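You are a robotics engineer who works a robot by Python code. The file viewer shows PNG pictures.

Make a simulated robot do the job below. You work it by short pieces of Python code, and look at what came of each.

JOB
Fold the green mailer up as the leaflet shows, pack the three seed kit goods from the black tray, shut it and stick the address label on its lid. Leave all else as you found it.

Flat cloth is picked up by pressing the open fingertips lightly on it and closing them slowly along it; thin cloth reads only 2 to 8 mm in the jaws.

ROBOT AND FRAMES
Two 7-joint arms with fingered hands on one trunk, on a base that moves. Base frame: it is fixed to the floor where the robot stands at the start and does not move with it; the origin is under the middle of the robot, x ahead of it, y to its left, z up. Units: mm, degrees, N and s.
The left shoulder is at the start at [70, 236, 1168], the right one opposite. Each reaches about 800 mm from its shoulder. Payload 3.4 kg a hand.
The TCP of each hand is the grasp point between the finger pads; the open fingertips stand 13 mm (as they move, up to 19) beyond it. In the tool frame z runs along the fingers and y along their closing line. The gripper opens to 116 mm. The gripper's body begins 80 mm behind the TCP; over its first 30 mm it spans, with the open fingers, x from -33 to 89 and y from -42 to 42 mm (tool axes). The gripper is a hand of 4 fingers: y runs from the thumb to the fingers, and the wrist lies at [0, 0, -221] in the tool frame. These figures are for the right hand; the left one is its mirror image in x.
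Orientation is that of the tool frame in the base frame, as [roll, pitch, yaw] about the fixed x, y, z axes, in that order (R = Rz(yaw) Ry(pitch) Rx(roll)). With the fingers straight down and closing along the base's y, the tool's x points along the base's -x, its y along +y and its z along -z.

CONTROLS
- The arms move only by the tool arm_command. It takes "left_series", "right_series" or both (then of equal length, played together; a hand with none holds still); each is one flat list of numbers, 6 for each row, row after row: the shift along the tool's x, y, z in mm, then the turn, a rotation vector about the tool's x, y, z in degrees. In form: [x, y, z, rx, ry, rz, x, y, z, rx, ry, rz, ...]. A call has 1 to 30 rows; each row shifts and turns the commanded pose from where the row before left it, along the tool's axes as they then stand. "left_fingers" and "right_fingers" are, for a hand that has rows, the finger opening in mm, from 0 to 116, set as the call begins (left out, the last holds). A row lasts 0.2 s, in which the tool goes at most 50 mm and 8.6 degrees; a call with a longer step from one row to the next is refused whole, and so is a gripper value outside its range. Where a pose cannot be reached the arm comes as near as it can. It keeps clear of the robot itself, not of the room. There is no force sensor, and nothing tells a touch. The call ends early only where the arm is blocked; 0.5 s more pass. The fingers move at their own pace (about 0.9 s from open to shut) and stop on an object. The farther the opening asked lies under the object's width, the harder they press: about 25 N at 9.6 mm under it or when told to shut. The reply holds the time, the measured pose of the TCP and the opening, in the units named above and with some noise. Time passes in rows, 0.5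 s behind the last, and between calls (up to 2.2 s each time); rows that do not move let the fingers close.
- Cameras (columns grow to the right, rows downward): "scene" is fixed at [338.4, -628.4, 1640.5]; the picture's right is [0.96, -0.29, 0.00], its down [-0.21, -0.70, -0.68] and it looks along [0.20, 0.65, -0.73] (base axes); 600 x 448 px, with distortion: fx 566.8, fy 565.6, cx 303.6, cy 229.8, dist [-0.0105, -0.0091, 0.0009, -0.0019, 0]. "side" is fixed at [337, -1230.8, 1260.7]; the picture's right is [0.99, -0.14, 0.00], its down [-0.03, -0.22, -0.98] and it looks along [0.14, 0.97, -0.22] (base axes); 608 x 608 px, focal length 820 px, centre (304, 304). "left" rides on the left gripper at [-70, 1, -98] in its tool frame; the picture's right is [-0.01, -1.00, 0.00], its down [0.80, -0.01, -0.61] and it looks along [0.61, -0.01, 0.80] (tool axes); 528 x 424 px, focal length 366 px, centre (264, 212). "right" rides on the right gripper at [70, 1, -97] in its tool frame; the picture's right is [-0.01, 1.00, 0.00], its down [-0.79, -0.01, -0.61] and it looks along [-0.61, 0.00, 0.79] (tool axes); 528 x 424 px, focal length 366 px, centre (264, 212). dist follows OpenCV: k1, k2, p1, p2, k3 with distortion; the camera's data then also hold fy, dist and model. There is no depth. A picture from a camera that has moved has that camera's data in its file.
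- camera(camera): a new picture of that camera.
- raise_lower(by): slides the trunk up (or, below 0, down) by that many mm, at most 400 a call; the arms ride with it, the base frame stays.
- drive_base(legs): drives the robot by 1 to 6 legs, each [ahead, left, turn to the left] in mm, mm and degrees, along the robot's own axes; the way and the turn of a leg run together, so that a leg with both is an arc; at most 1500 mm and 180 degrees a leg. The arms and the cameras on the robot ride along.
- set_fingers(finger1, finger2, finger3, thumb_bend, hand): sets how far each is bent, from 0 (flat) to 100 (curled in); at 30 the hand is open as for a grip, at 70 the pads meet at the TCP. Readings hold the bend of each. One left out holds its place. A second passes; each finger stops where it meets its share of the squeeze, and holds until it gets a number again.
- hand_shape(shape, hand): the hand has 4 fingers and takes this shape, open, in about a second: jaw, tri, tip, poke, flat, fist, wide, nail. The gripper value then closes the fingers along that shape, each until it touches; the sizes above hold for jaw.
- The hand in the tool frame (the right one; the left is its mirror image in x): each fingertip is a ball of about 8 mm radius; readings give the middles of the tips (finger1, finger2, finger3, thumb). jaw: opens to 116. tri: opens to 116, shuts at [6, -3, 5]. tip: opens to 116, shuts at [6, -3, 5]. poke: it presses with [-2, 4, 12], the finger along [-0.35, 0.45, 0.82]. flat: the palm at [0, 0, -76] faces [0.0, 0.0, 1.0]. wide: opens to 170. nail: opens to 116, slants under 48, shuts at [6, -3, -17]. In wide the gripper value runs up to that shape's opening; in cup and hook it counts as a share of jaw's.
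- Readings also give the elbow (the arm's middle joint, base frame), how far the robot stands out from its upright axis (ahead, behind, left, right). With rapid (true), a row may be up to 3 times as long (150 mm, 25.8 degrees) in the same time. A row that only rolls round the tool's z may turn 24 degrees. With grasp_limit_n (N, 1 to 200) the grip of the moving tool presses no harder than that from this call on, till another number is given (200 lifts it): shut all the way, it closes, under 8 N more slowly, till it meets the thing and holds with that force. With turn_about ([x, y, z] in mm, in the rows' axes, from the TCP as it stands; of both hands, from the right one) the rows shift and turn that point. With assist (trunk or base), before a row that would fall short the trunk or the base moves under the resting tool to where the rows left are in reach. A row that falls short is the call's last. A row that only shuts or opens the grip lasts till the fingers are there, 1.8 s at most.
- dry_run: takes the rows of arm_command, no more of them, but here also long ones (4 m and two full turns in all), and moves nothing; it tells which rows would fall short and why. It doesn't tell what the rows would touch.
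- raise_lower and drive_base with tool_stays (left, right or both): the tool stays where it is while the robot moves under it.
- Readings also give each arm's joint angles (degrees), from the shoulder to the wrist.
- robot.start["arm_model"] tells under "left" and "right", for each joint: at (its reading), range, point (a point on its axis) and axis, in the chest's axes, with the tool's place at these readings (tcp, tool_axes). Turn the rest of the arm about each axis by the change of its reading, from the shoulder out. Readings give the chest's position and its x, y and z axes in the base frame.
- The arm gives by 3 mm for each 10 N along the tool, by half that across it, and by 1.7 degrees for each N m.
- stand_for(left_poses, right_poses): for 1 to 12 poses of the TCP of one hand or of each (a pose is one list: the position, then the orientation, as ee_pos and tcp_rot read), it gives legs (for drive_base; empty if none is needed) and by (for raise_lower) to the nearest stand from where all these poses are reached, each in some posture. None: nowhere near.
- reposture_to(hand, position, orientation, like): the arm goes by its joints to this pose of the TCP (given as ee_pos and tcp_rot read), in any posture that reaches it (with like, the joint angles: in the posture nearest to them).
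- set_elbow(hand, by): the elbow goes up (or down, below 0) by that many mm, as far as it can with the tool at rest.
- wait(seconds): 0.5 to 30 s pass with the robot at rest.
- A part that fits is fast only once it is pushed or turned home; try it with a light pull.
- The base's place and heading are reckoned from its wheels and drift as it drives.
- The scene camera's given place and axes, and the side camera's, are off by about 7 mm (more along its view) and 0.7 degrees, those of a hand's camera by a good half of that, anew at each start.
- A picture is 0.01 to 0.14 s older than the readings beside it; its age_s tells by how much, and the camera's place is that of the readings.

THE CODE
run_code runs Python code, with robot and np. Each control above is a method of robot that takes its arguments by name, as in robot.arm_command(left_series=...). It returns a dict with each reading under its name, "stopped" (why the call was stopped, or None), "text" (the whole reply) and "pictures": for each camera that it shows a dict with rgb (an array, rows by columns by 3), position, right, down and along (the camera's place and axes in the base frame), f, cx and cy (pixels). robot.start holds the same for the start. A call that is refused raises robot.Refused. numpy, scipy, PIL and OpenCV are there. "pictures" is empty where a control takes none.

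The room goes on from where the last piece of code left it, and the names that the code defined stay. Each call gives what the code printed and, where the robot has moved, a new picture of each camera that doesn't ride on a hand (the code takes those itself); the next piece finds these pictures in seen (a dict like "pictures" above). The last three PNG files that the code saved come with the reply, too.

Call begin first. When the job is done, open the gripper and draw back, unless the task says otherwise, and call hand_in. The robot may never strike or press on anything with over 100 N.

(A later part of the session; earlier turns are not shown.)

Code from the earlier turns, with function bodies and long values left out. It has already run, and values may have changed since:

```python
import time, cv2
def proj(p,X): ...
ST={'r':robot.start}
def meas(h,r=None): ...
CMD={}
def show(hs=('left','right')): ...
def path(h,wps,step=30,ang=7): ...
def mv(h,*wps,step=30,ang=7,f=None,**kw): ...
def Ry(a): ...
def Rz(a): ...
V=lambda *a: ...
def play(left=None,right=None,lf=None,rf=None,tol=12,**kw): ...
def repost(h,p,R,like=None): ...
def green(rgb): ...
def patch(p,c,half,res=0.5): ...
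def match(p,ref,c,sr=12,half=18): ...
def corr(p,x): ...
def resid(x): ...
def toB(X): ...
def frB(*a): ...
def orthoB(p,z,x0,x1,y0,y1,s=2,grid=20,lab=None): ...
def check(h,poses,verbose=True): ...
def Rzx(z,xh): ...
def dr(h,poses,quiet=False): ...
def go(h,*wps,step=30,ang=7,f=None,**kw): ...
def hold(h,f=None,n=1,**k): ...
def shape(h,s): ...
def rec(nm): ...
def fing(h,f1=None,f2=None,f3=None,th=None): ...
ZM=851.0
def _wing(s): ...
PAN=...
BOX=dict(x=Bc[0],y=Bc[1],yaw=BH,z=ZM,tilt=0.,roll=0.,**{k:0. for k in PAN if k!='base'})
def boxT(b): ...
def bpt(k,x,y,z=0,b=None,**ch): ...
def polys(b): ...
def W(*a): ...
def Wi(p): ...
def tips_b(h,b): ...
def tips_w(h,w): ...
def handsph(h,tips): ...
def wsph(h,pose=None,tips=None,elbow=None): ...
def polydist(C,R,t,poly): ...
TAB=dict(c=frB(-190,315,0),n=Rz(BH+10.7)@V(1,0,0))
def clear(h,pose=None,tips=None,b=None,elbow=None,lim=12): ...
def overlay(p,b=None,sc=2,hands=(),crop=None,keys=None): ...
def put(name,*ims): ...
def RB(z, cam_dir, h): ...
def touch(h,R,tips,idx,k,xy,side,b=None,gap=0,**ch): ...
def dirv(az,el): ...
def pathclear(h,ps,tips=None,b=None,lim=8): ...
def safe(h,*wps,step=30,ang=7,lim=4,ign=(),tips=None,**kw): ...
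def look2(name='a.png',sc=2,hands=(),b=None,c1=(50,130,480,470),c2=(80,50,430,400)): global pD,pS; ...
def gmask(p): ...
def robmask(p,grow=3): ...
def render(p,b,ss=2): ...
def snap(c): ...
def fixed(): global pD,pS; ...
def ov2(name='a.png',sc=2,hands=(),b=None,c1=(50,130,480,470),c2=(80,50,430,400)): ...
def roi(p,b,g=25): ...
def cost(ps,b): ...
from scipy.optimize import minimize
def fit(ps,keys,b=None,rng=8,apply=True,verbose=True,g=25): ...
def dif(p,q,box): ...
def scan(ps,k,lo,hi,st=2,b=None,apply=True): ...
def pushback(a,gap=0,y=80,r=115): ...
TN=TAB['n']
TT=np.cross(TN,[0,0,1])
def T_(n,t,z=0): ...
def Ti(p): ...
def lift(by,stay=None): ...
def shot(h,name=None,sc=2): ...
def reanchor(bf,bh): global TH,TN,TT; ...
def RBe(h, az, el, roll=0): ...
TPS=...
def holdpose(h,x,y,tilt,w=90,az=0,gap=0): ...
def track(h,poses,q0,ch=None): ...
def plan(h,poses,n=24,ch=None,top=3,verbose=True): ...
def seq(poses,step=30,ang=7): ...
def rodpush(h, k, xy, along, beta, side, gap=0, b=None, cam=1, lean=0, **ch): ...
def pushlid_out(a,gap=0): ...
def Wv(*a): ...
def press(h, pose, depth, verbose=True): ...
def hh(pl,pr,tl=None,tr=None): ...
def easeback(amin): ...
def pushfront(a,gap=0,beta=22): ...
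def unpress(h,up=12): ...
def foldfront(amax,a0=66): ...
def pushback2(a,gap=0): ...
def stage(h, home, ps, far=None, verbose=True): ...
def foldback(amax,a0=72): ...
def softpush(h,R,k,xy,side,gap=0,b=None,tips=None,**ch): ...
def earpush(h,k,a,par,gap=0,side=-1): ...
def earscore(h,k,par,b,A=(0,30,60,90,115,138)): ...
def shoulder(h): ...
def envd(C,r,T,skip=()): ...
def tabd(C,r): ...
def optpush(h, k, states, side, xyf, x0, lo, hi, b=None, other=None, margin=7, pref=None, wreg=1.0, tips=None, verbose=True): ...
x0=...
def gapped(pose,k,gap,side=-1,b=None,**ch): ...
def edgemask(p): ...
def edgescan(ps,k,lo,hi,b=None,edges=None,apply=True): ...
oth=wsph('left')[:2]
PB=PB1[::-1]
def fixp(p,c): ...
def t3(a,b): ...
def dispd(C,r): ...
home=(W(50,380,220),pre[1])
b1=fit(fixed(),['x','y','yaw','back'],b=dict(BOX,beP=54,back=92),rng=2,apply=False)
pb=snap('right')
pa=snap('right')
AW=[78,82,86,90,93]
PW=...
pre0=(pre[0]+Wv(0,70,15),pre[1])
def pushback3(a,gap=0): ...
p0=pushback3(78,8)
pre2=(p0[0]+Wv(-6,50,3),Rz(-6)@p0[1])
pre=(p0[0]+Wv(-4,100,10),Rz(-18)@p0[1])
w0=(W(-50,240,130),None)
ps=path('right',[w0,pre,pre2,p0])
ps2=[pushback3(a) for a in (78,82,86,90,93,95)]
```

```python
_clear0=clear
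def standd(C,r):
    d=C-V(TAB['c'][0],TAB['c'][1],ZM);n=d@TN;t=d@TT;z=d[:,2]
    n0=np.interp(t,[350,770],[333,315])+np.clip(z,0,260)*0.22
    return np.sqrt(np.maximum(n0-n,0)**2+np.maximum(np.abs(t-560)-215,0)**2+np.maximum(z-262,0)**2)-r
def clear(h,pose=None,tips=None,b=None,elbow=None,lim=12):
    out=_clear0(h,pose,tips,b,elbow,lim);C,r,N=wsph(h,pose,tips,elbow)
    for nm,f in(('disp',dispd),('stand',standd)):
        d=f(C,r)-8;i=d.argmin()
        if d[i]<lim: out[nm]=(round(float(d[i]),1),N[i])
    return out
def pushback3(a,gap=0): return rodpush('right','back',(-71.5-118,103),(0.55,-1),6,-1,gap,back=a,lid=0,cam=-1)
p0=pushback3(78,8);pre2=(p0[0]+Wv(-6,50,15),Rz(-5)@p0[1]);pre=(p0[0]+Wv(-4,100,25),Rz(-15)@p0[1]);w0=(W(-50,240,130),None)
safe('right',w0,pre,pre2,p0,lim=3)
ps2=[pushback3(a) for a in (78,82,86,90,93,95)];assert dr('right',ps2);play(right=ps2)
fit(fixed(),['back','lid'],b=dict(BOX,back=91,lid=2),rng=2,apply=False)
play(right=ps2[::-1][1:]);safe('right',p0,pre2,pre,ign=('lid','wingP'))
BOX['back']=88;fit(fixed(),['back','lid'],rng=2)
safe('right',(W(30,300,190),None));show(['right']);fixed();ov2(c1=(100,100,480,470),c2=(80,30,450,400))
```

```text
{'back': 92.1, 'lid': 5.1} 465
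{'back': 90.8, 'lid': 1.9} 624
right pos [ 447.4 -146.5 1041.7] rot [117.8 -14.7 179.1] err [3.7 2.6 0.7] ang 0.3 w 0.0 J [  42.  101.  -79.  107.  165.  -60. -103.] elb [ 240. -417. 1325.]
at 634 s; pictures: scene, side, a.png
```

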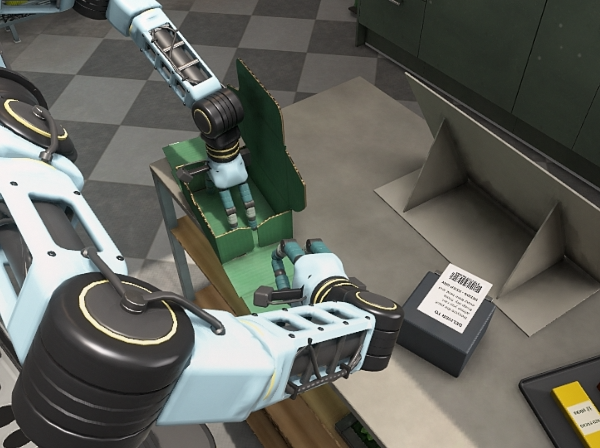

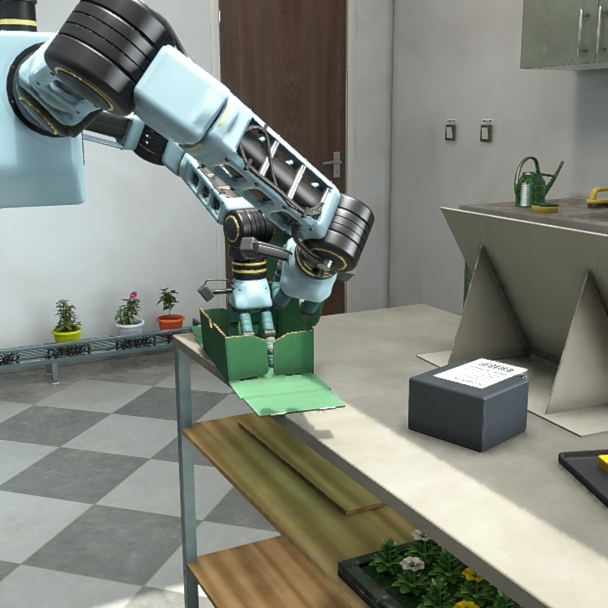

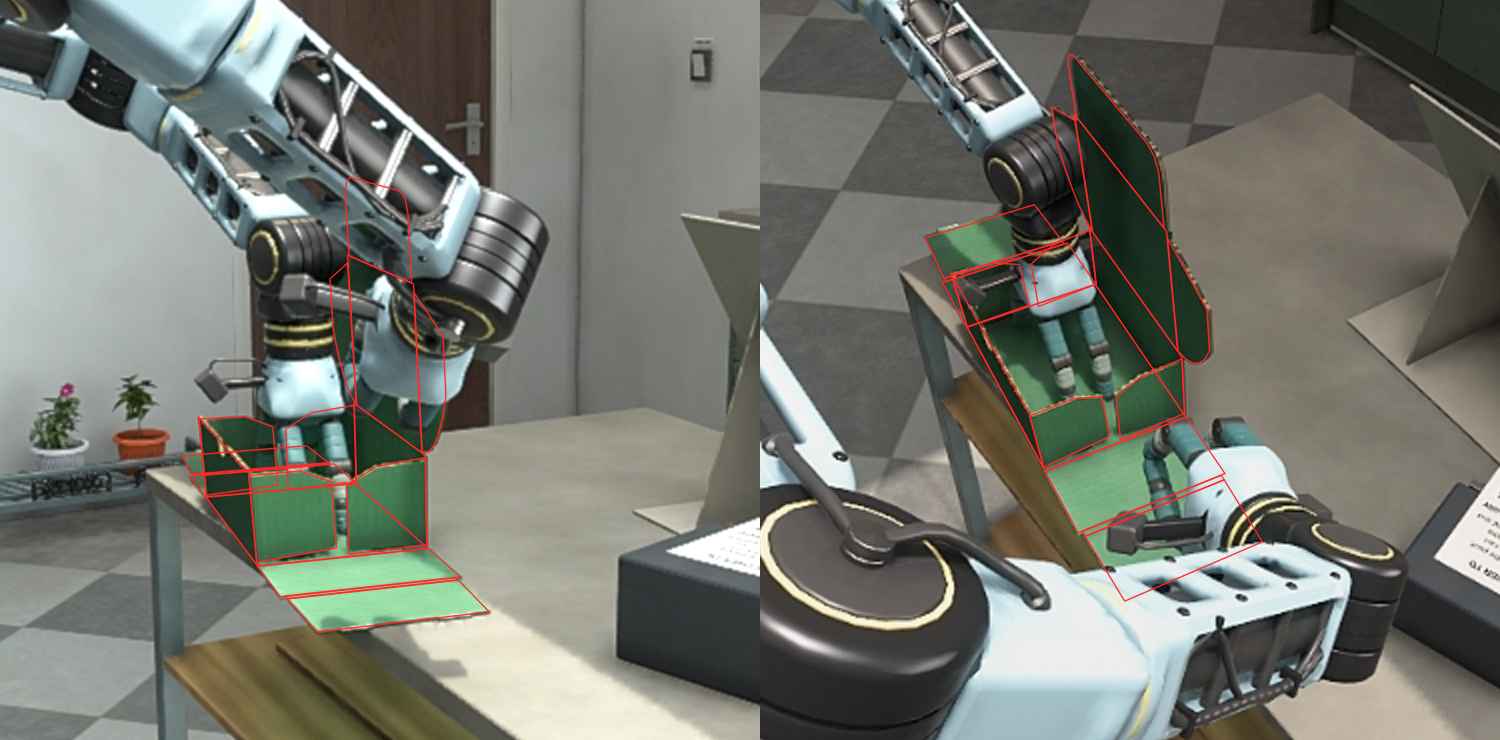

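```python
def pushlid2(a,gap=0): return rodpush('right','back',(-71.5-165,105),(0.55,-1),22,1,gap,back=a,lid=0,cam=1)
print(hh(meas('left'),pushlid2(93,8)),clear('right',pushlid2(92),TPS['right']))
safe('right',pushlid2(93,25),pushlid2(93,4),lim=1)
ps=[pushlid2(a) for a in (92,90,88,86.5)];play(right=ps);play(right=[pushlid2(93,10)])
BOX.update(back=87,lid=0);safe('right',W(90,280,170));fit(fixed(),['back','lid'],rng=2)
def pushside(a,gap=0): return rodpush('right','sideP',(62,107.7+64),(-1,-0.25),18,-1,gap,sideP=a,cam=1)
for a in (0,20,45,70,92): print(a,clear('right',pushside(a),TPS['right'],dict(BOX,sideP=a)),hh(meas('left'),pushside(a)))
p0=pushside(0,10);pre=(p0[0]+Wv(70,20,-5),p0[1]);mid=(W(170,250,60),pushside(45)[1])
ps=seq([mid,pre,p0])+[pushside(a) for a in range(0,93,6)]
print(pathclear('right',seq([CMD['right'],mid,pre,p0],10)));print(dr('right',path('right',[mid])+ps));o=plan('right',ps)
```

```text
56.4 {'lid': (1.9, 'tip1+'), 'wingP': (0.5, 'tip1+')}
{'back': 84.1, 'lid': 2.1} 1080
0 {'sideP': (0.0, 'tip1-'), 'spP': (2.1, 'mid2-'), 'inP': (3.8, 'mid2-'), 'table': (6.5, 'tip3')} 109.9
20 {'sideP': (0.0, 'tip1-'), 'spP': (2.1, 'mid2-'), 'inP': (3.8, 'mid2-'), 'table': (-3.2, 'tip3')} 109.5
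45 {'sideP': (-0.0, 'tip1-'), 'spP': (2.1, 'mid2-'), 'inP': (3.8, 'mid2-'), 'table': (2.7, 'tip0')} 103.2
70 {'sideP': (0.0, 'tip2-'), 'spP': (2.1, 'mid2-'), 'inP': (3.8, 'mid2-')} 88.0
92 {'front': (3.5, 'mid1+'), 'feP': (0.9, 'tip2-'), 'sideP': (-0.0, 'tip1-'), 'spP': (2.1, 'mid2-'), 'inP': (3.8, 'mid2-')} 67.7
{'table': (6.4, 'tip2', 38)}
right hand would fall short: row 5, 6, 7, 8, 9, 10, 11, 12, 13, 14, 15, 16, 17, 18, 19, 20, 21, 22 (row 5: joint 1, 7 at its end (1 is at the shoulder); short by 16.0 mm and 13.0 degrees; another posture of the arm reaches the last pose; with assist the robot looks for a place from which the rows are in reach)
False
right     6 15 [ -15.   61.  -85.  100. -112.  -91.    7.] [ -3.  55. -77. 119. -78. -66. -64.] [307. 494. 298.] [276. 469. 268.]
right     5 13 [ -51.   50.  -38.  100. -133.  -73.   18.] [ -53.   11.  -15.  119. -142.  -15.  -36.] [404. 481. 313.] [494. 339. 265.]
right     3 13 [  -2.   61. -101.  100. -106.  -96.    5.] [  27.   53. -111.  119.  -68.  -81.  -59.] [281. 489. 293.] [199. 454. 280.]
at 643 s; pictures: scene, side
```

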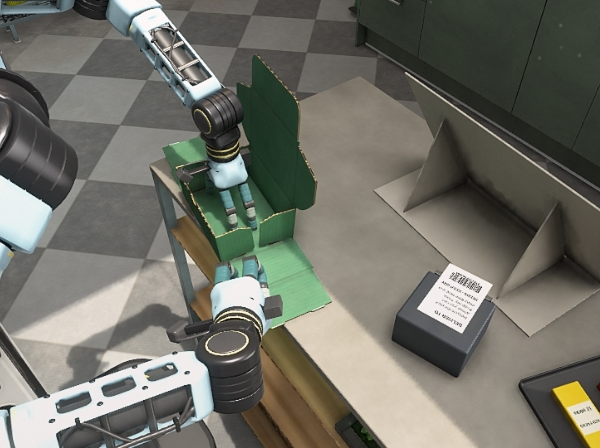

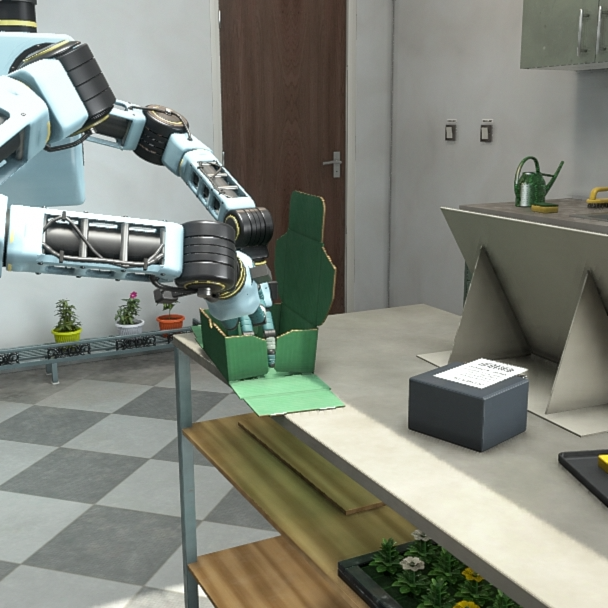

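```python
edgescan([pD,pS],'back',78,95,apply=False);print()
AS=list(range(0,91,10))
PS,inf=optpush('right','sideP',[dict(sideP=a) for a in AS],-1,lambda x_,r:(x_,107.7+r),[205,15,20,62,66],[170,-50,-120,50,55],[280,45,120,65,72],other=oth,pref=[215,0,20,58,68],margin=7)
for p,a in zip(PS,AS): pass
p0=gapped(PS[0],'sideP',10);pre=(p0[0]+Wv(70,20,-5),p0[1]);mid=(W(170,260,60),PS[4][1])
ps=seq([mid,pre,p0])+PS
print(pathclear('right',seq([CMD['right'],mid,pre,p0],10)));print(dr('right',path('right',[mid])+ps));o=plan('right',ps)
```

```text
back 91.5 0.03; 
[0] [207.0, 17.0, 20.0, 65.0, 62.0] ((6.8, 'spP'), 0.0)
[20] [226.0, 11.0, 19.0, 65.0, 65.0] ((6.7, 'table'), -0.0)
[40] [227.0, 9.0, 20.0, 65.0, 65.0] ((6.9, 'spP'), 0.3)
[60] [225.0, 5.0, 12.0, 64.0, 63.0] ((6.8, 'spP'), 0.4)
[80] [221.0, 6.0, 22.0, 62.0, 63.0] ((6.8, 'inP'), 0.3)
{'table': (6.2, 'tip0', 41)}
True
right     14 23 [-25.  66. -64.  90.  41.  82.  94.] [ -4.  58. -67. 101.  49.  54.  99.] [314. 508. 321.] [270. 481. 284.]
right     12 19 [ -33.   64.  -54.   90. -143.  -80.  -83.] [ -18.   53.  -49.  101. -144.  -49.  -73.] [330. 507. 321.] [310. 475. 273.]
right     10 20 [ -9.  67. -85.  90.  48.  87.  90.] [ 21.  60. -99. 101.  64.  64.  92.] [285. 506. 320.] [216. 476. 298.]
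at 643 s; pictures: scene, side
```

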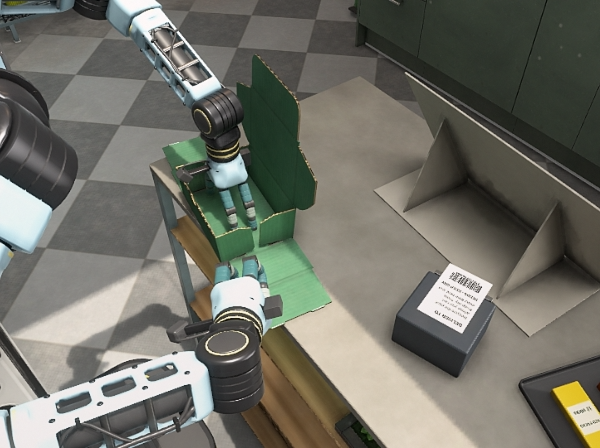

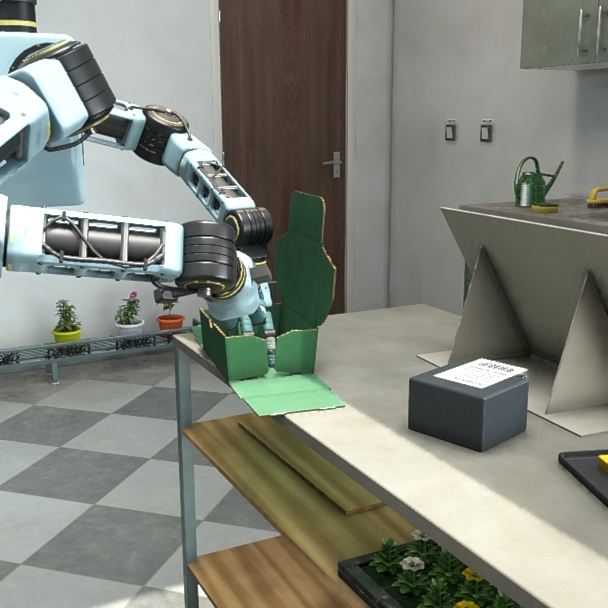

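```python
safe('right',mid,pre,p0)
ps=path('right',[PS[0]],step=5)+seq(PS[:4],step=6)[1:];assert dr('right',ps);play(right=ps)
b1=fit(fixed(),['x','y','yaw','sideP'],b=dict(BOX,sideP=30),rng=2,apply=False)
assert abs(b1['sideP']-30)<8
ps=seq(PS[3:],step=6)[1:];assert dr('right',ps);play(right=ps);hold('right',None,10)
b1=fit(fixed(),['x','y','yaw','sideP'],b=dict(BOX,sideP=90),rng=2,apply=False);pa=snap('right');show()
put('a.png',overlay(pD,b1,2,crop=(150,200,400,450)),overlay(pS,b1,2,crop=(130,80,380,330)),overlay(pa,b1,1.2))
```

```text
{'x': 428.3, 'y': 150.6, 'yaw': -171.8, 'sideP': 27.6} 2484
{'x': 428.4, 'y': 150.6, 'yaw': -171.8, 'sideP': 92.2} 827
left pos [421.3 168.3 862. ] rot [179.9  -0.4   8.5] err [-0.  -0.9  8.3] ang 0.5 w 114.4 J [  78.    8. -117.   84.   80.  -61.  -18.] elb [ 276.  391. 1236.]
right pos [397.3  12.9 926.6] rot [-77.3 -60.7 -43.5] err [ 1.2 -2.6 -1.8] ang 0.6 w 0.0 J [-40.   2.   7. 100. 127. -57. -11.] elb [  32. -215. 1075.]
at 658 s; pictures: scene, side, a.png
```

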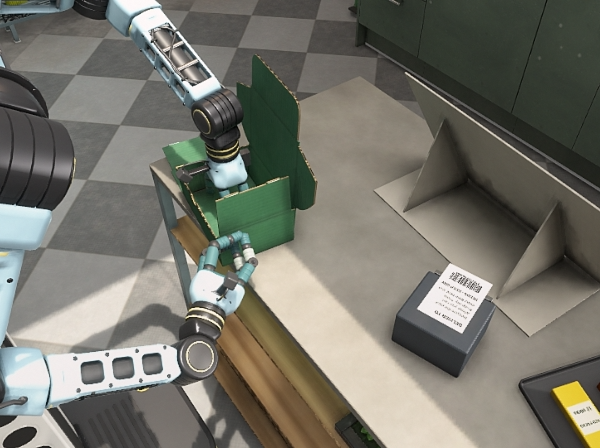

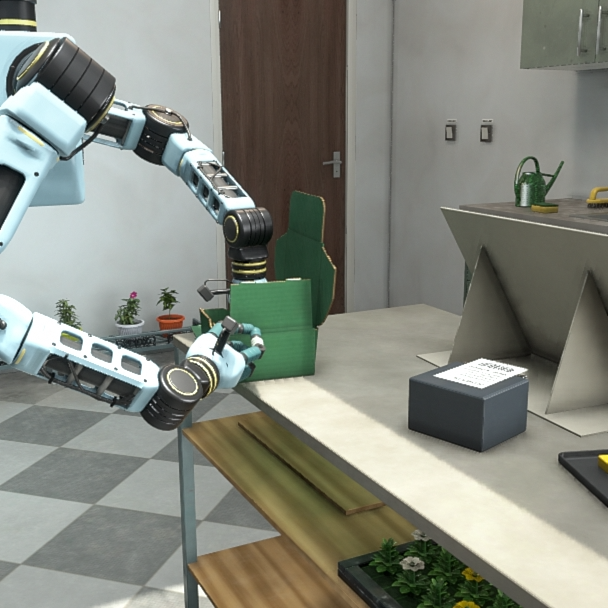

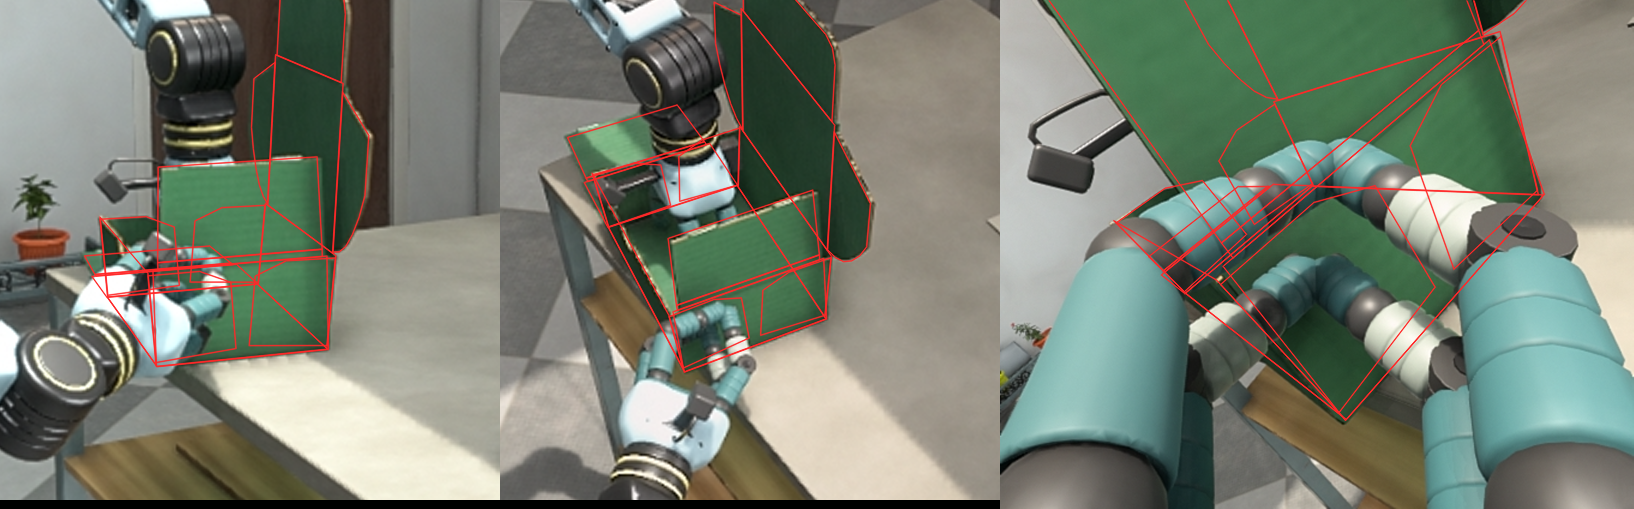

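```python
BOX.update(x=b1['x'],y=b1['y'],yaw=b1['yaw'])
play(right=seq(PS[::-1][:6],step=6)[1:])
mv('right',CMD['right'][0]+Wv(45,35,-5))
scan(fixed(),'sideP',30,90,2);fit([pD,pS],['x','y','yaw','sideP','spP'],rng=2)
ov2(c1=(100,150,480,470),c2=(80,30,450,400));show(['right'])
```

```text
{'x': 428.0, 'y': 148.7, 'yaw': -171.9, 'sideP': 59.8, 'spP': 1.8} 1365
right pos [346.4 -62.7 859.8] rot [-66.7 -68.9 -56. ] err [ 0.2 -2.4 -0.7] ang 0.4 w 0.0 J [-37.   2.  16.  77. 133. -78. -33.] elb [  40. -213. 1071.]
at 662 s; pictures: scene, side, a.png
```

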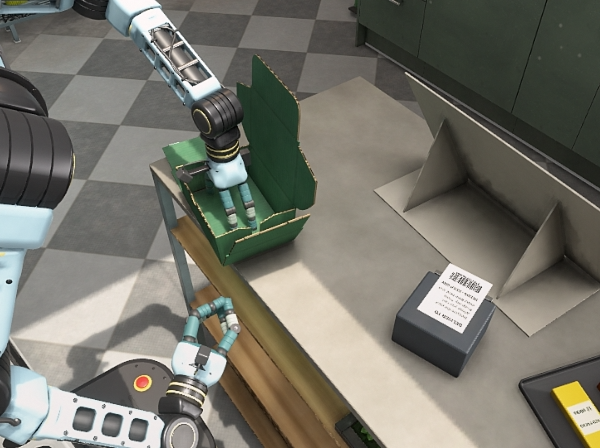

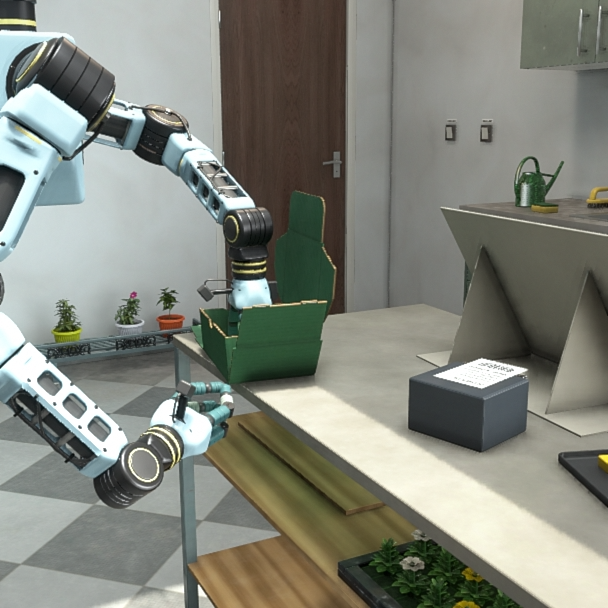

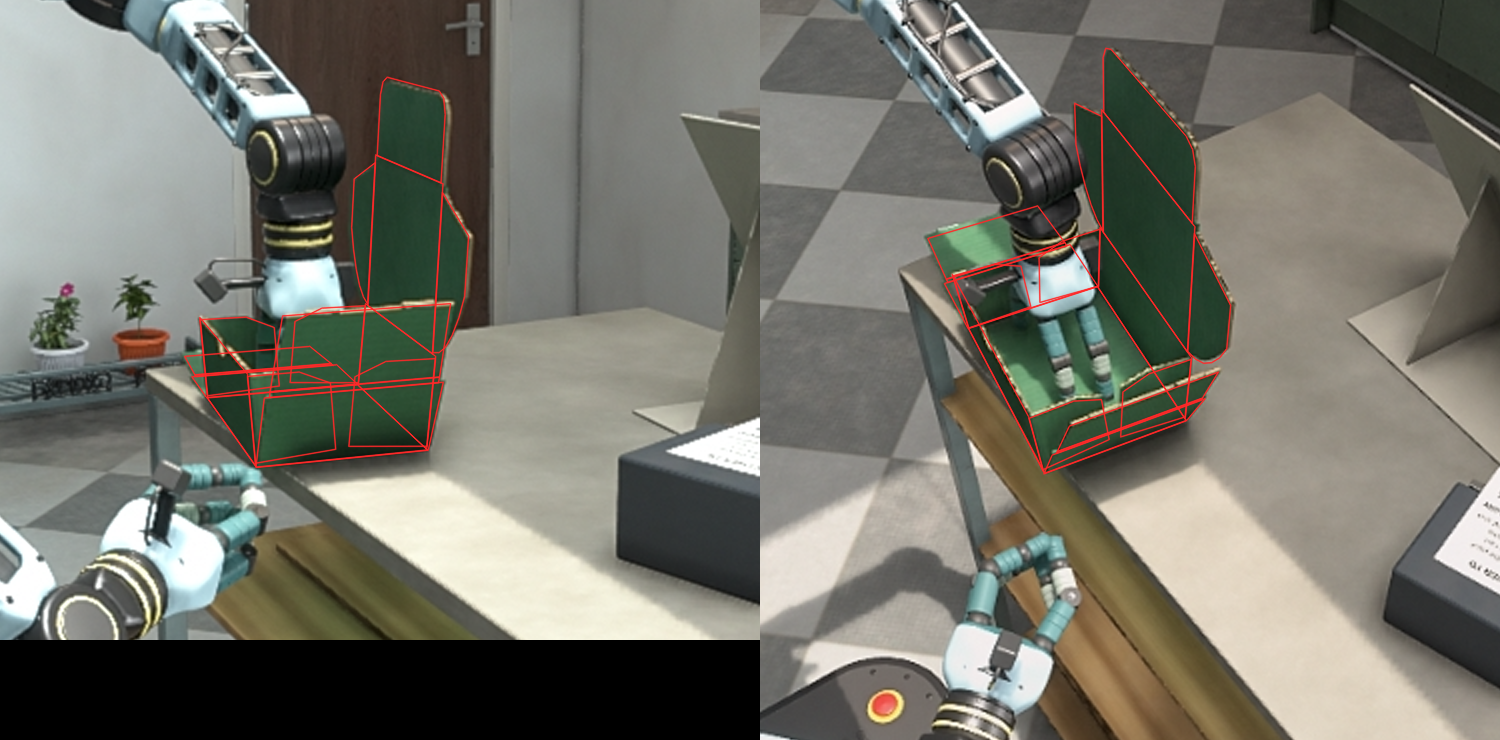

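```python
BOX.update(x=428.2,y=150,yaw=-171.8,spP=0,inP=0,sideP=60)
safe('right',W(190,300,60),(W(120,380,200),RBe('right',230,-30,0)))
unpress('left',15);mv('left',CMD['left'][0]+V(0,0,110));safe('left',W(50,-200,190),W(50,-380,200));hold('left',0,5)
lift(-80)
hold('right',40,3);tp40=tips_w('right',40)
hpR=holdpose('right',4,37,0,w=40);print(clear('right',hpR,tp40,lim=20))
wr=[(hpR[0]+Wv(30,160,190),hpR[1]),(hpR[0]+Wv(10,0,150),hpR[1]),(hpR[0]+V(0,0,12),hpR[1])]
homeR=(W(60,400,230),hpR[1]);print(pathclear('right',seq([homeR]+wr,10),tp40))
o=plan('right',seq([homeR]+wr));show();print(Wi(CMD['right'][0]))
```

```text
{'base': (0.7, 'tip0+'), 'feP': (5.4, 'prox3+'), 'beP': (8.8, 'prox2+'), 'table': (2.7, 'tip0')}
{'feP': (5.4, 'prox3+', 52)}
right     5 12 [ 78. 112. -64. 133. 103. -98. -58.] [  46.   26.  -66.  107.   53. -101.  -13.] [331. 535. 402.] [ 93. 326. 204.]
right     1 9 [ 103.  109.  -85.  133.   99. -106.  -56.] [  87.   28. -109.  107.   80.  -71.    0.] [319. 537. 362.] [ 33. 323. 350.]
left pos [322.5 518.2 970.7] rot [179.9  -0.2   8.5] err [-1.7  0.  -1. ] ang 0.1 w 0.0 J [ 106.   79. -114.  113.   90.  -82.  -65.] elb [  23.  573. 1237.]
right pos [ 364.8 -241.5  971.6] rot [-180.   -59.9   58. ] err [-1.3  0.1 -0.4] ang 0.0 w 39.0 J [-48.   5.  67. 128. 106. -91.  14.] elb [   1. -255. 1033.]
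[117.3 378.7 121. ]
at 681 s; pictures: scene, side
```

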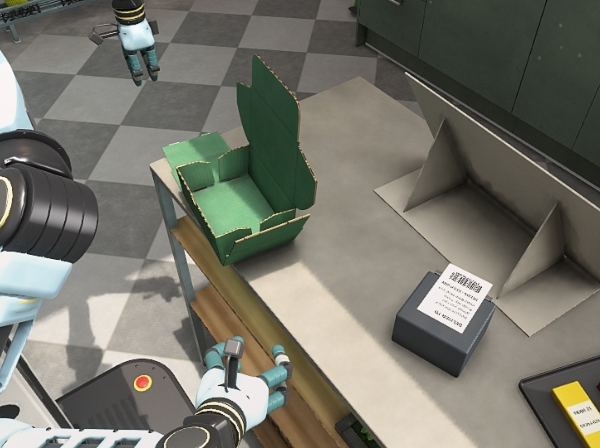

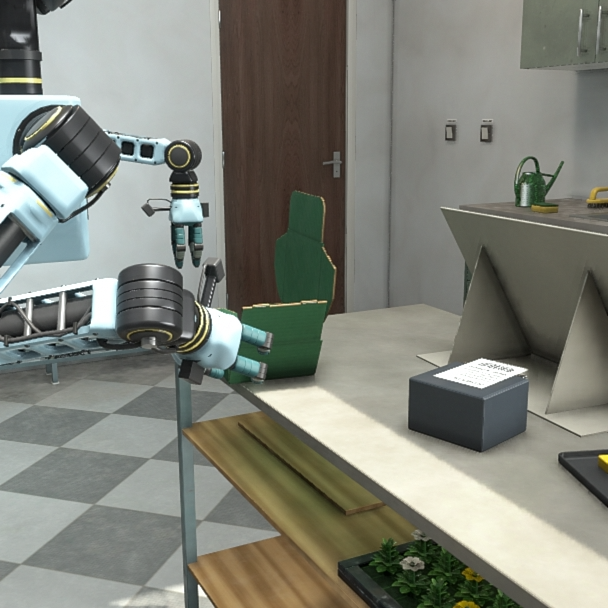

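```python
fit(fixed(),['x','y','yaw','back','sideP'],rng=2)
for k in('front','feM','beM','feP','beP'): edgescan([pS],k,75,105)
print()
hpR=holdpose('right',4,35,0,w=40)
wr=[(hpR[0]+Wv(30,160,190),hpR[1]),(hpR[0]+Wv(10,0,150),hpR[1]),(hpR[0]+V(0,0,12),hpR[1])]
homeR=(W(60,420,215),hpR[1])
safe('right',W(70,440,190))
o=plan('right',seq([homeR]+wr),top=1);repost('right',*homeR,like=o[0][2])
safe('right',*wr,lim=3);press('right',hpR,9);show(['right']);oth=wsph('right')[:2]
SM=[(0,0,66),(8,7,64),(16,14,58),(24,20,50),(34,25,42),(45,27,36),(56,26,33),(68,25,32),(80,25,32),(90,25,32)]
PS=[];x0=V(125,15,0,38,66)
for a,ph,d2 in SM:
    st=dict(sideM=a,spM=ph*.55,inM=ph*.45)
    P_,inf=optpush('left','inM',[st]*2,-1,lambda x_,d:(x_,-192-d),np.r_[x0[:4],d2],[80,-40,-60,0 if a>20 else 25,d2-1],[160,45,60,45,d2+1],other=oth,pref=[120,10-a*0.25,0,max(10,38-a*.6),d2],margin=8,verbose=False)
    x0=np.array(inf[-1][1]);PS.append(P_[-1]);print(inf[-1])
p0=gapped(PS[0],'inM',10);pre=(p0[0]+Wv(20,-70,-5),p0[1]);mid=(W(80,-380,60),PS[3][1])
ps=seq([mid,pre,p0])+PS
print(pathclear('left',seq([CMD['left'],mid,pre,p0],10)));print(dr('left',path('left',[mid])+ps));o=plan('left',ps)
```

```text
{'x': 428.3, 'y': 149.3, 'yaw': -171.5, 'back': 84.3, 'sideP': 60.2} 1625
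front 87.0 0.48; feM 88.0 0.24; beM 90.0 0.25; feP 97.5 0.24; beP 95.0 0.37; 
right     5 12 [ 77. 115. -67. 131. 101. -94. -63.] [  45.   25.  -64.  106.   51. -102.  -13.] [344. 531. 405.] [ 97. 322. 200.]
TOO CLOSE right {'feP': (2.2, 'prox3+', 67)}
Traceback (most recent call last):
  File "code99", line 10, in <module>
    safe('right',*wr,lim=3);press('right',hpR,9);show(['right']);oth=wsph('right')[:2]
    ~~~~^^^^^^^^^^^^^^^^^^^
  File "code31", line 10, in safe
    if w: print('TOO CLOSE',h,w);raise RuntimeError('clearance')
                                 ^^^^^^^^^^^^^^^^^^^^^^^^^^^^^^^
RuntimeError: clearance
at 687 s; pictures: scene, side
```

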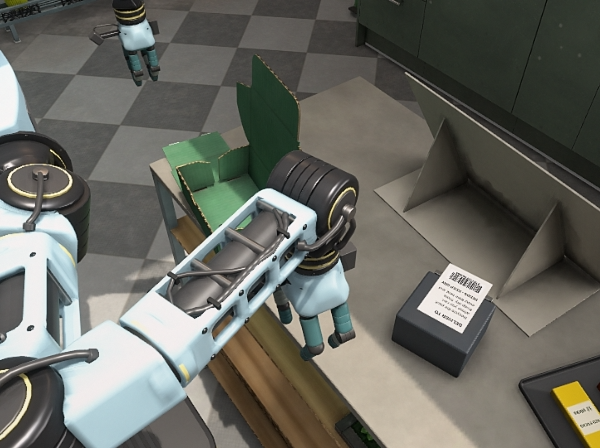

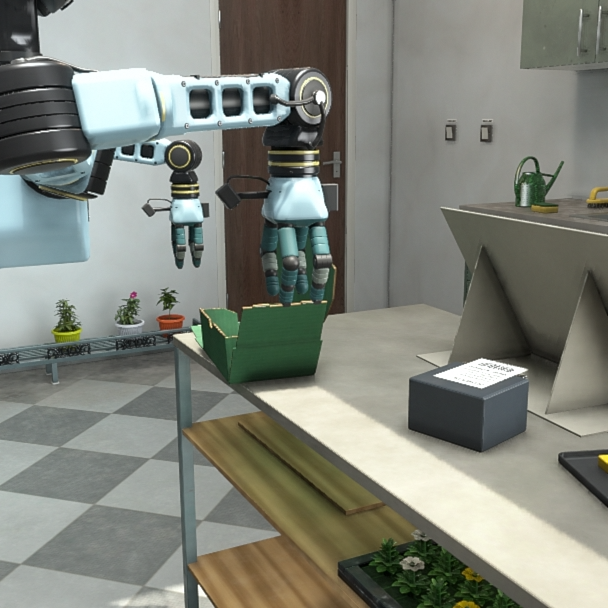

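```python
def free_edges():
    E={}
    for k,(par,o,d,poly) in PAN.items():
        if par is None: continue
        P=np.array(poly,float);n=len(P);pts=[]
        for i in range(n):
            a,b_=P[i],P[(i+1)%n];mid=(a+b_)/2
            if abs((a-o)@d)<.1 and abs((b_-o)@d)<.1: continue
            kids=[kk for kk in PAN if PAN[kk][0]==k and abs((a-PAN[kk][1])@V(*PAN[kk][2]))<.1 and abs((b_-PAN[kk][1])@V(*PAN[kk][2]))<.1]
            if kids: continue
            m=max(2,int(np.linalg.norm(b_-a)/3));pts.append(a+(b_-a)*((np.arange(m)+.5)/m)[:,None])
        if pts: Q=np.vstack(pts);E[k]=np.c_[Q,np.zeros(len(Q))]
    E['front']=E['front'][np.abs(E['front'][:,1])>13]
    E['base']=np.array([[x_*s,y_,0] for s in(1,-1) for y_ in(102,-102) for x_ in np.arange(25,51,2.)])
    return E
FE=free_edges()
def visible(p,X,T,own):
    o=p['position'];vis=np.ones(len(X),bool)
    for k in PAN:
        if k==own: continue
        R,t=T[k];a=(o-t)@R;B_=(X-t)@R;den=a[2]-B_[:,2];s=a[2]/np.where(np.abs(den)<1e-6,1e-6,den)
        Q=a+(B_-a)*s[:,None];L_=np.linalg.norm(X-o,axis=1)
        d,_=polydist(np.c_[Q[:,:2],np.zeros(len(Q))],np.eye(3),np.zeros(3),PAN[k][3])
        vis&=~((s>0)&((1-s)*L_>2.5)&(d<1.5))
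    return vis
def efit(ps,keys,b=None,rng=3,apply=True,only=None,verbose=True):
    b=dict(b or BOX);sc=np.array([0.4 if k in('yaw','tilt','roll') else 1. for k in keys]);x0=np.array([b[k] for k in keys]);y=np.zeros(len(keys))
    for sig,st in((3.0,rng),(1.0,rng/3)):
        bb=dict(b,**dict(zip(keys,x0+y*sc)));T=boxT(bb);sel=[]
        for p in ps:
            e=edgemask(p);em=(cv2.GaussianBlur(e,(0,0),sig)-cv2.GaussianBlur(e,(0,0),sig*3+2))*(1-p['rm'])
            ins=cv2.erode((render(p,bb)>0.5).astype(np.uint8),np.ones((9,9),np.uint8));H,W_=ins.shape;S_={}
            for k,F in FE.items():
                if only and k not in only: continue
                X=F@T[k][0].T+T[k][1];ok=((X-p['position'])@p['along'])>20;uv=proj(p,X)
                ok&=(uv[:,0]>2)&(uv[:,0]<W_-3)&(uv[:,1]>2)&(uv[:,1]<H-3);ui=np.clip(np.nan_to_num(uv),0,[W_-1,H-1]).astype(int)
                ok&=ins[ui[:,1],ui[:,0]]>0;ok&=visible(p,X,T,k)
                if ok.any(): S_[k]=F[ok]
            sel.append((p,em,S_))
        def f(y):
            T=boxT(dict(b,**dict(zip(keys,x0+y*sc))));s=0
            for p,em,S_ in sel:
                if not S_: continue
                uv=proj(p,np.vstack([F@T[k][0].T+T[k][1] for k,F in S_.items()])).astype(np.float32)
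                s+=cv2.remap(em,uv[:,0][None],uv[:,1][None],cv2.INTER_CUBIC).sum()
            return -s+0.002*(y*y).sum()
        r=minimize(f,y,method='Nelder-Mead',options=dict(initial_simplex=np.vstack([y]+[y+st*e for e in np.eye(len(keys))]),xatol=0.05,fatol=0.01,maxfev=200*len(keys),adaptive=True));y=r.x
    b.update(dict(zip(keys,[float(v) for v in x0+y*sc])))
    if verbose: print({k:round(float(b[k]),1) for k in keys},round(-float(r.fun),1),sum(len(F) for _,_,S_ in sel for F in S_.values()))
    if apply: BOX.update(b)
    return b
BOX.update(y=151,feM=92,beM=92,feP=92,beP=92)
hold('right',116,2)
safe('right',(W(50,200,215),None),(W(95,10,190),None));pR=snap('right')
efit([pR],['x','y','yaw','front','back','feM','beM','feP','beP'])
put('a.png',overlay(pR,None,2.2))
```

```text
{'x': 426.5, 'y': 150.5, 'yaw': -171.3, 'front': 86.8, 'back': 91.0, 'feM': 92.1, 'beM': 94.4, 'feP': 93.2, 'beP': 95.3} 95.3 298
at 692 s; pictures: scene, side, a.png
```

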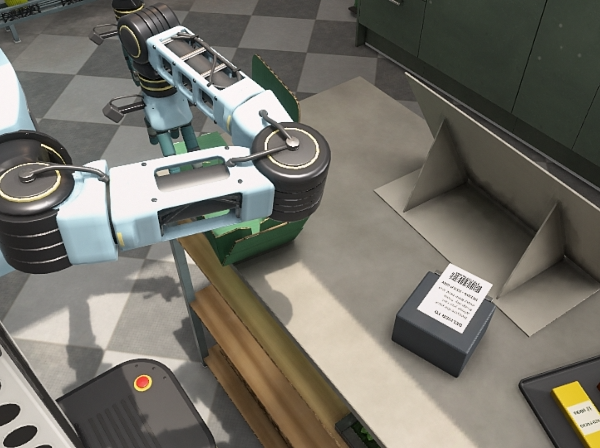

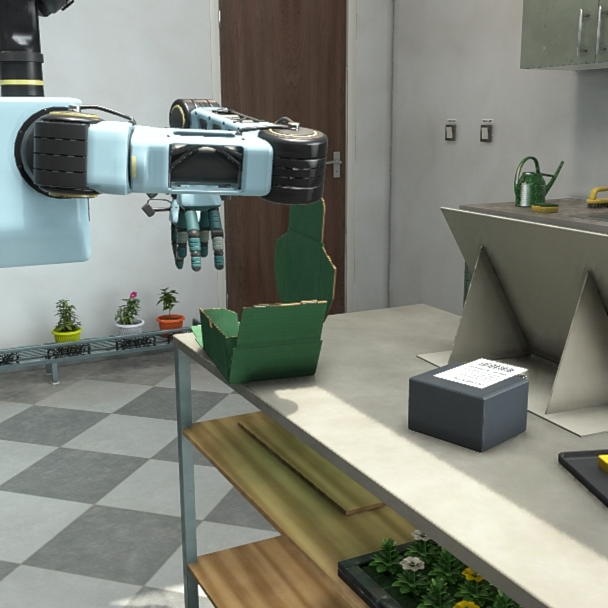

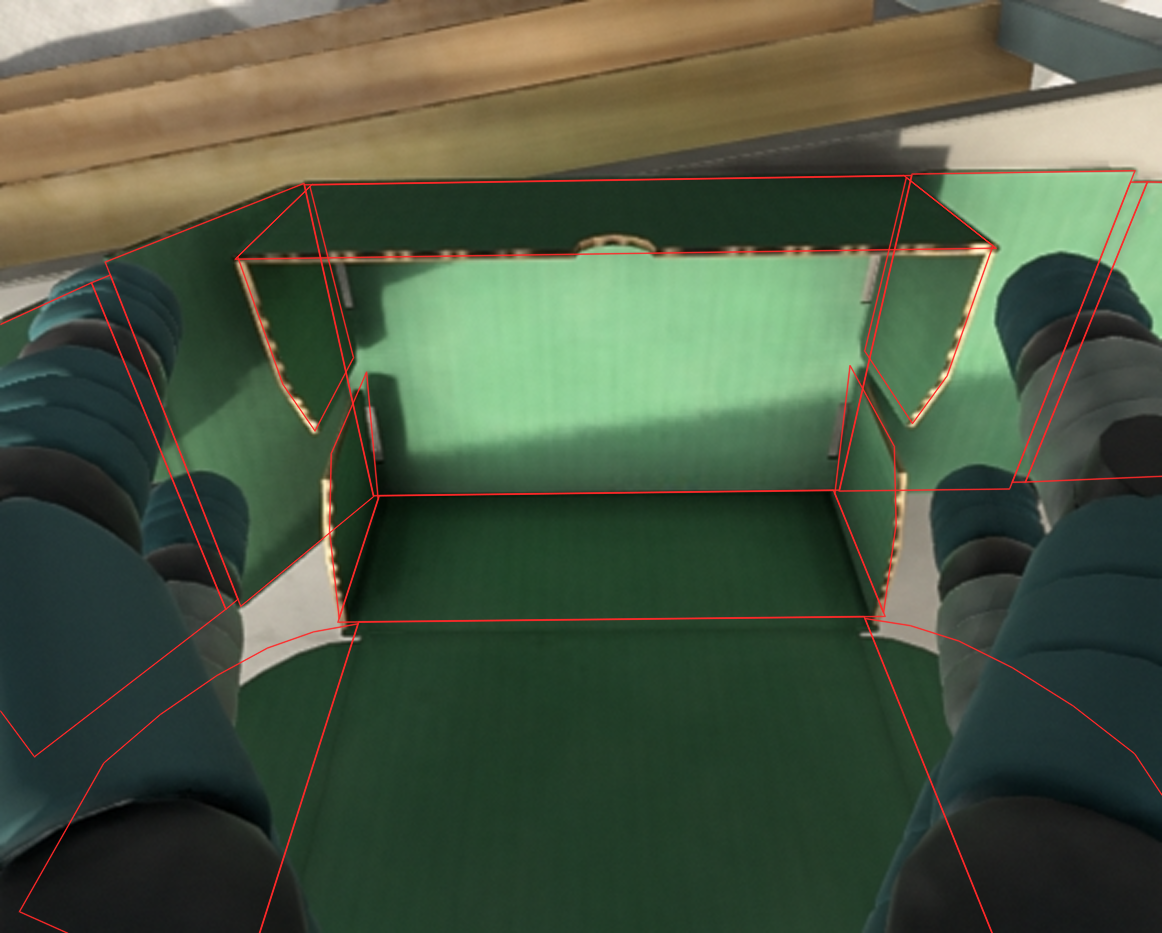

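```python
BOX.update(back=84.5,beM=92,beP=92.5,x=427)
hold('right',40,3)
hpR=holdpose('right',4,34,0,w=40)
safe('right',(hpR[0]+Wv(10,0,150),hpR[1]),(hpR[0]+V(0,0,12),hpR[1]),lim=3);press('right',hpR,9);show(['right']);oth=wsph('right')[:2]
SM=[(0,0,66),(8,7,64),(16,14,58),(24,20,50),(34,25,42),(45,27,36),(56,26,33),(68,25,32),(80,25,32),(90,25,32)]
PS=[];x0=V(125,15,0,38,66)
for a,ph,d2 in SM:
    st=dict(sideM=a,spM=ph*.55,inM=ph*.45)
    P_,inf=optpush('left','inM',[st]*2,-1,lambda x_,d:(x_,-192-d),np.r_[x0[:4],d2],[80,-40,-60,0 if a>20 else 25,d2-1],[160,45,60,45,d2+1],other=oth,pref=[120,10-a*0.25,0,max(10,38-a*.6),d2],margin=8,verbose=False)
    x0=np.array(inf[-1][1]);PS.append(P_[-1]);print(inf[-1])
p0=gapped(PS[0],'inM',10);pre=(p0[0]+Wv(20,-70,-5),p0[1]);mid=(W(80,-380,60),PS[3][1])
ps=seq([mid,pre,p0])+PS
print(pathclear('left',seq([CMD['left'],mid,pre,p0],10)));print(dr('left',path('left',[mid])+ps));o=plan('left',ps)
```

```text
right press err [ 2.3 -2.7  9.8] tips [[28.0, 4.0], [28.0, 4.0], [-28.0, 4.0], [-28.0, 3.0]]
right pos [425.5 118.6 866.5] rot [ 180.     0.2 -171.2] err [-2.7  2.3  9.8] ang 0.2 w 41.2 J [ 70.  29. -93. 105.  69. -82.  -3.] elb [ 429. -184. 1138.]
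([0, 0.0, 0.0], [122.0, 10.0, -11.0, 45.0, 67.0], ((6.6, 'table'), 0.0))
([8, 3.8500000000000005, 3.15], [127.0, -2.0, 15.0, 40.0, 65.0], ((8.0, 'table'), 0.3))
([16, 7.700000000000001, 6.3], [125.0, -15.0, 23.0, 33.0, 59.0], ((7.9, 'table'), 0.3))
([24, 11.0, 9.0], [122.0, -3.0, 8.0, 27.0, 50.0], ((15.2, 'table'), 1.6))
([34, 13.750000000000002, 11.25], [121.0, 0.0, 3.0, 21.0, 42.0], ((21.7, 'spM'), 1.9))
([45, 14.850000000000001, 12.15], [120.0, -1.0, 1.0, 14.0, 36.0], ((12.8, 'spM'), 2.0))
([56, 14.3, 11.700000000000001], [120.0, -4.0, 1.0, 11.0, 33.0], ((8.0, 'spM'), 2.2))
([68, 13.750000000000002, 11.25], [120.0, -4.0, -3.0, 11.0, 32.0], ((8.0, 'spM'), 2.2))
([80, 13.750000000000002, 11.25], [120.0, -8.0, -1.0, 10.0, 32.0], ((17.2, 'spM'), 2.3))
([90, 13.750000000000002, 11.25], [120.0, -11.0, -0.0, 10.0, 32.0], ((21.8, 'spM'), 2.3))
{'table': (7.6, 'tip3', 40)}
True
left no posture
at 698 s; pictures: scene, side
```

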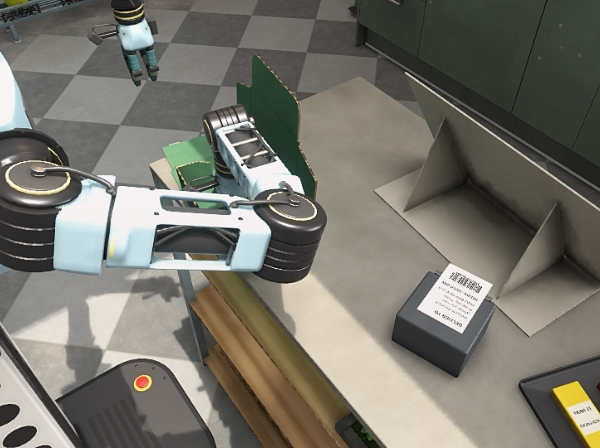

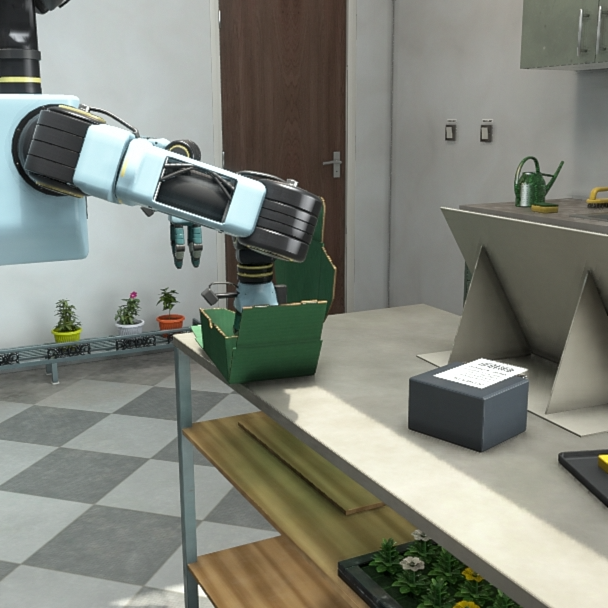

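```python
safe('left',mid,pre,p0);show(['left'])
ps=path('left',[PS[0]],step=5)+seq(PS[:5],step=7)[1:];assert dr('left',ps);play(left=ps)
pa=snap('left');b1=dict(BOX,sideM=34,spM=13,inM=11)
b1=fit(fixed()+[pa],['sideM','spM','inM'],b=b1,rng=4,apply=False)
put('a.png',overlay(pS,b1,2.5,crop=(100,60,300,260)),overlay(pa,b1,1.4))
```

```text
left pos [338.7 397.9 811. ] rot [-45.7  74.7 -96.6] err [-2.6 -0.7 -0.9] ang 0.2 w 0.0 J [  4.  32. -21.  47. 150. -89. -32.] elb [ 27. 443. 987.]
STOPPED: stopped in row 11 (left hand): the arm was blocked; the commanded pose is now the measured one
left pos [349.6 404.1 849.3] rot [118.6  68.1  72. ] err [-25.7  46.8 -62. ] ang 20.1 w 0.0 J [-19.  40.   0.  89. 129. -61. -37.] elb [ -64.  451. 1011.]
Traceback (most recent call last):
  File "code102", line 3, in <module>
    ps=path('left',[PS[0]],step=5)+seq(PS[:5],step=7)[1:];assert dr('left',ps);play(left=ps)
                                                                               ~~~~^^^^^^^^^
  File "code11", line 18, in play
    show([h for h,_,_ in act]); sync(*[h for h,_,_ in act]); raise RuntimeError('stopped/short')
                                                             ^^^^^^^^^^^^^^^^^^^^^^^^^^^^^^^^^^^
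RuntimeError: stopped/short
at 708 s; pictures: scene, side
```

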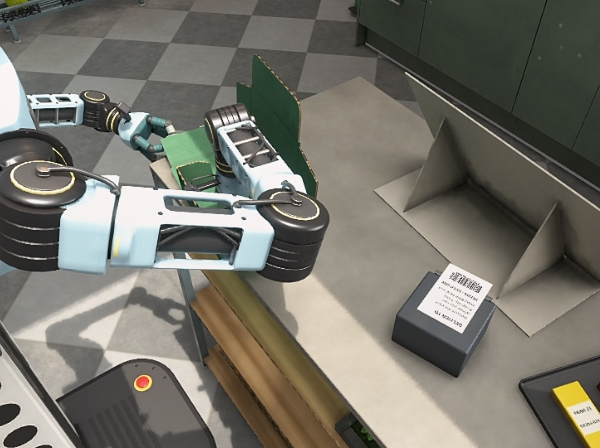

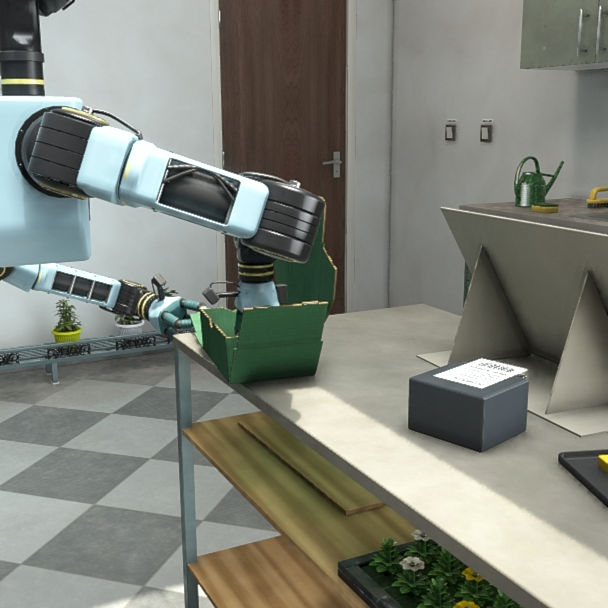

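```python
pa=snap('left');fixed();print(ST['r']['text'][:200]);print(ST['r']['left_fingertips'])
print(clear('left',None,None,dict(BOX,sideM=10,spM=5,inM=4),ST['r']['left_elbow'],lim=25))
print([Wi(p[0]).round().tolist() for p in ps[6:13]],Wi(meas('left')[0]))
def drawtab(im,p,sc,crop=(0,0)):
    for a,b_ in((T_(0,0,-1),T_(400,0,-1)),(T_(0,0,-1),T_(0,400,-1))):
        X=a+(b_-a)*np.linspace(0,1,60)[:,None];X=X[((X-p['position'])@p['along'])>20]
        uv=(proj(p,X)+.5-np.array(crop))*sc
        cv2.polylines(im,[uv.astype(np.int32)],False,(0,255,255),1,cv2.LINE_AA)
    return im
b1=dict(BOX,sideM=10,spM=5,inM=4)
put('a.png',drawtab(overlay(pS,b1,4,crop=(100,90,250,240)).copy(),pS,4,(100,90)),drawtab(overlay(pa,b1,1.6),pa,1.6))
put('b.png',drawtab(overlay(pD,b1,5,hands=('left',),crop=(110,260,270,400)).copy(),pD,5,(110,260)))
```

```text
clock: 707.8
left_ee_pos: [349.6, 404.1, 849.3]
left_tcp_rot: [118.6, 68.1, 72.0]
left_gripper_width: 0.0
left_shape: jaw
left_bend: [71.0, 78.0, 65.0, 70.0]
left_fingertips: [[-19.3, 8.0, 4.6], [19.1
[[-19.3, 8.0, 4.6], [19.1, -7.8, -1.1], [18.8, -13.6, 6.9], [-19.4, -3.3, 3.9]]
{'inM': (9.3, 'mid0-'), 'table': (4.9, 'tip2')}
[[40.0, -263.0, 1.0], [38.0, -261.0, 7.0], [37.0, -260.0, 12.0], [36.0, -258.0, 18.0], [34.0, -257.0, 24.0], [33.0, -255.0, 29.0], [31.0, -250.0, 33.0]] [  38.1 -262.4   -1.7]
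at 708 s; pictures: a.png, b.png
```

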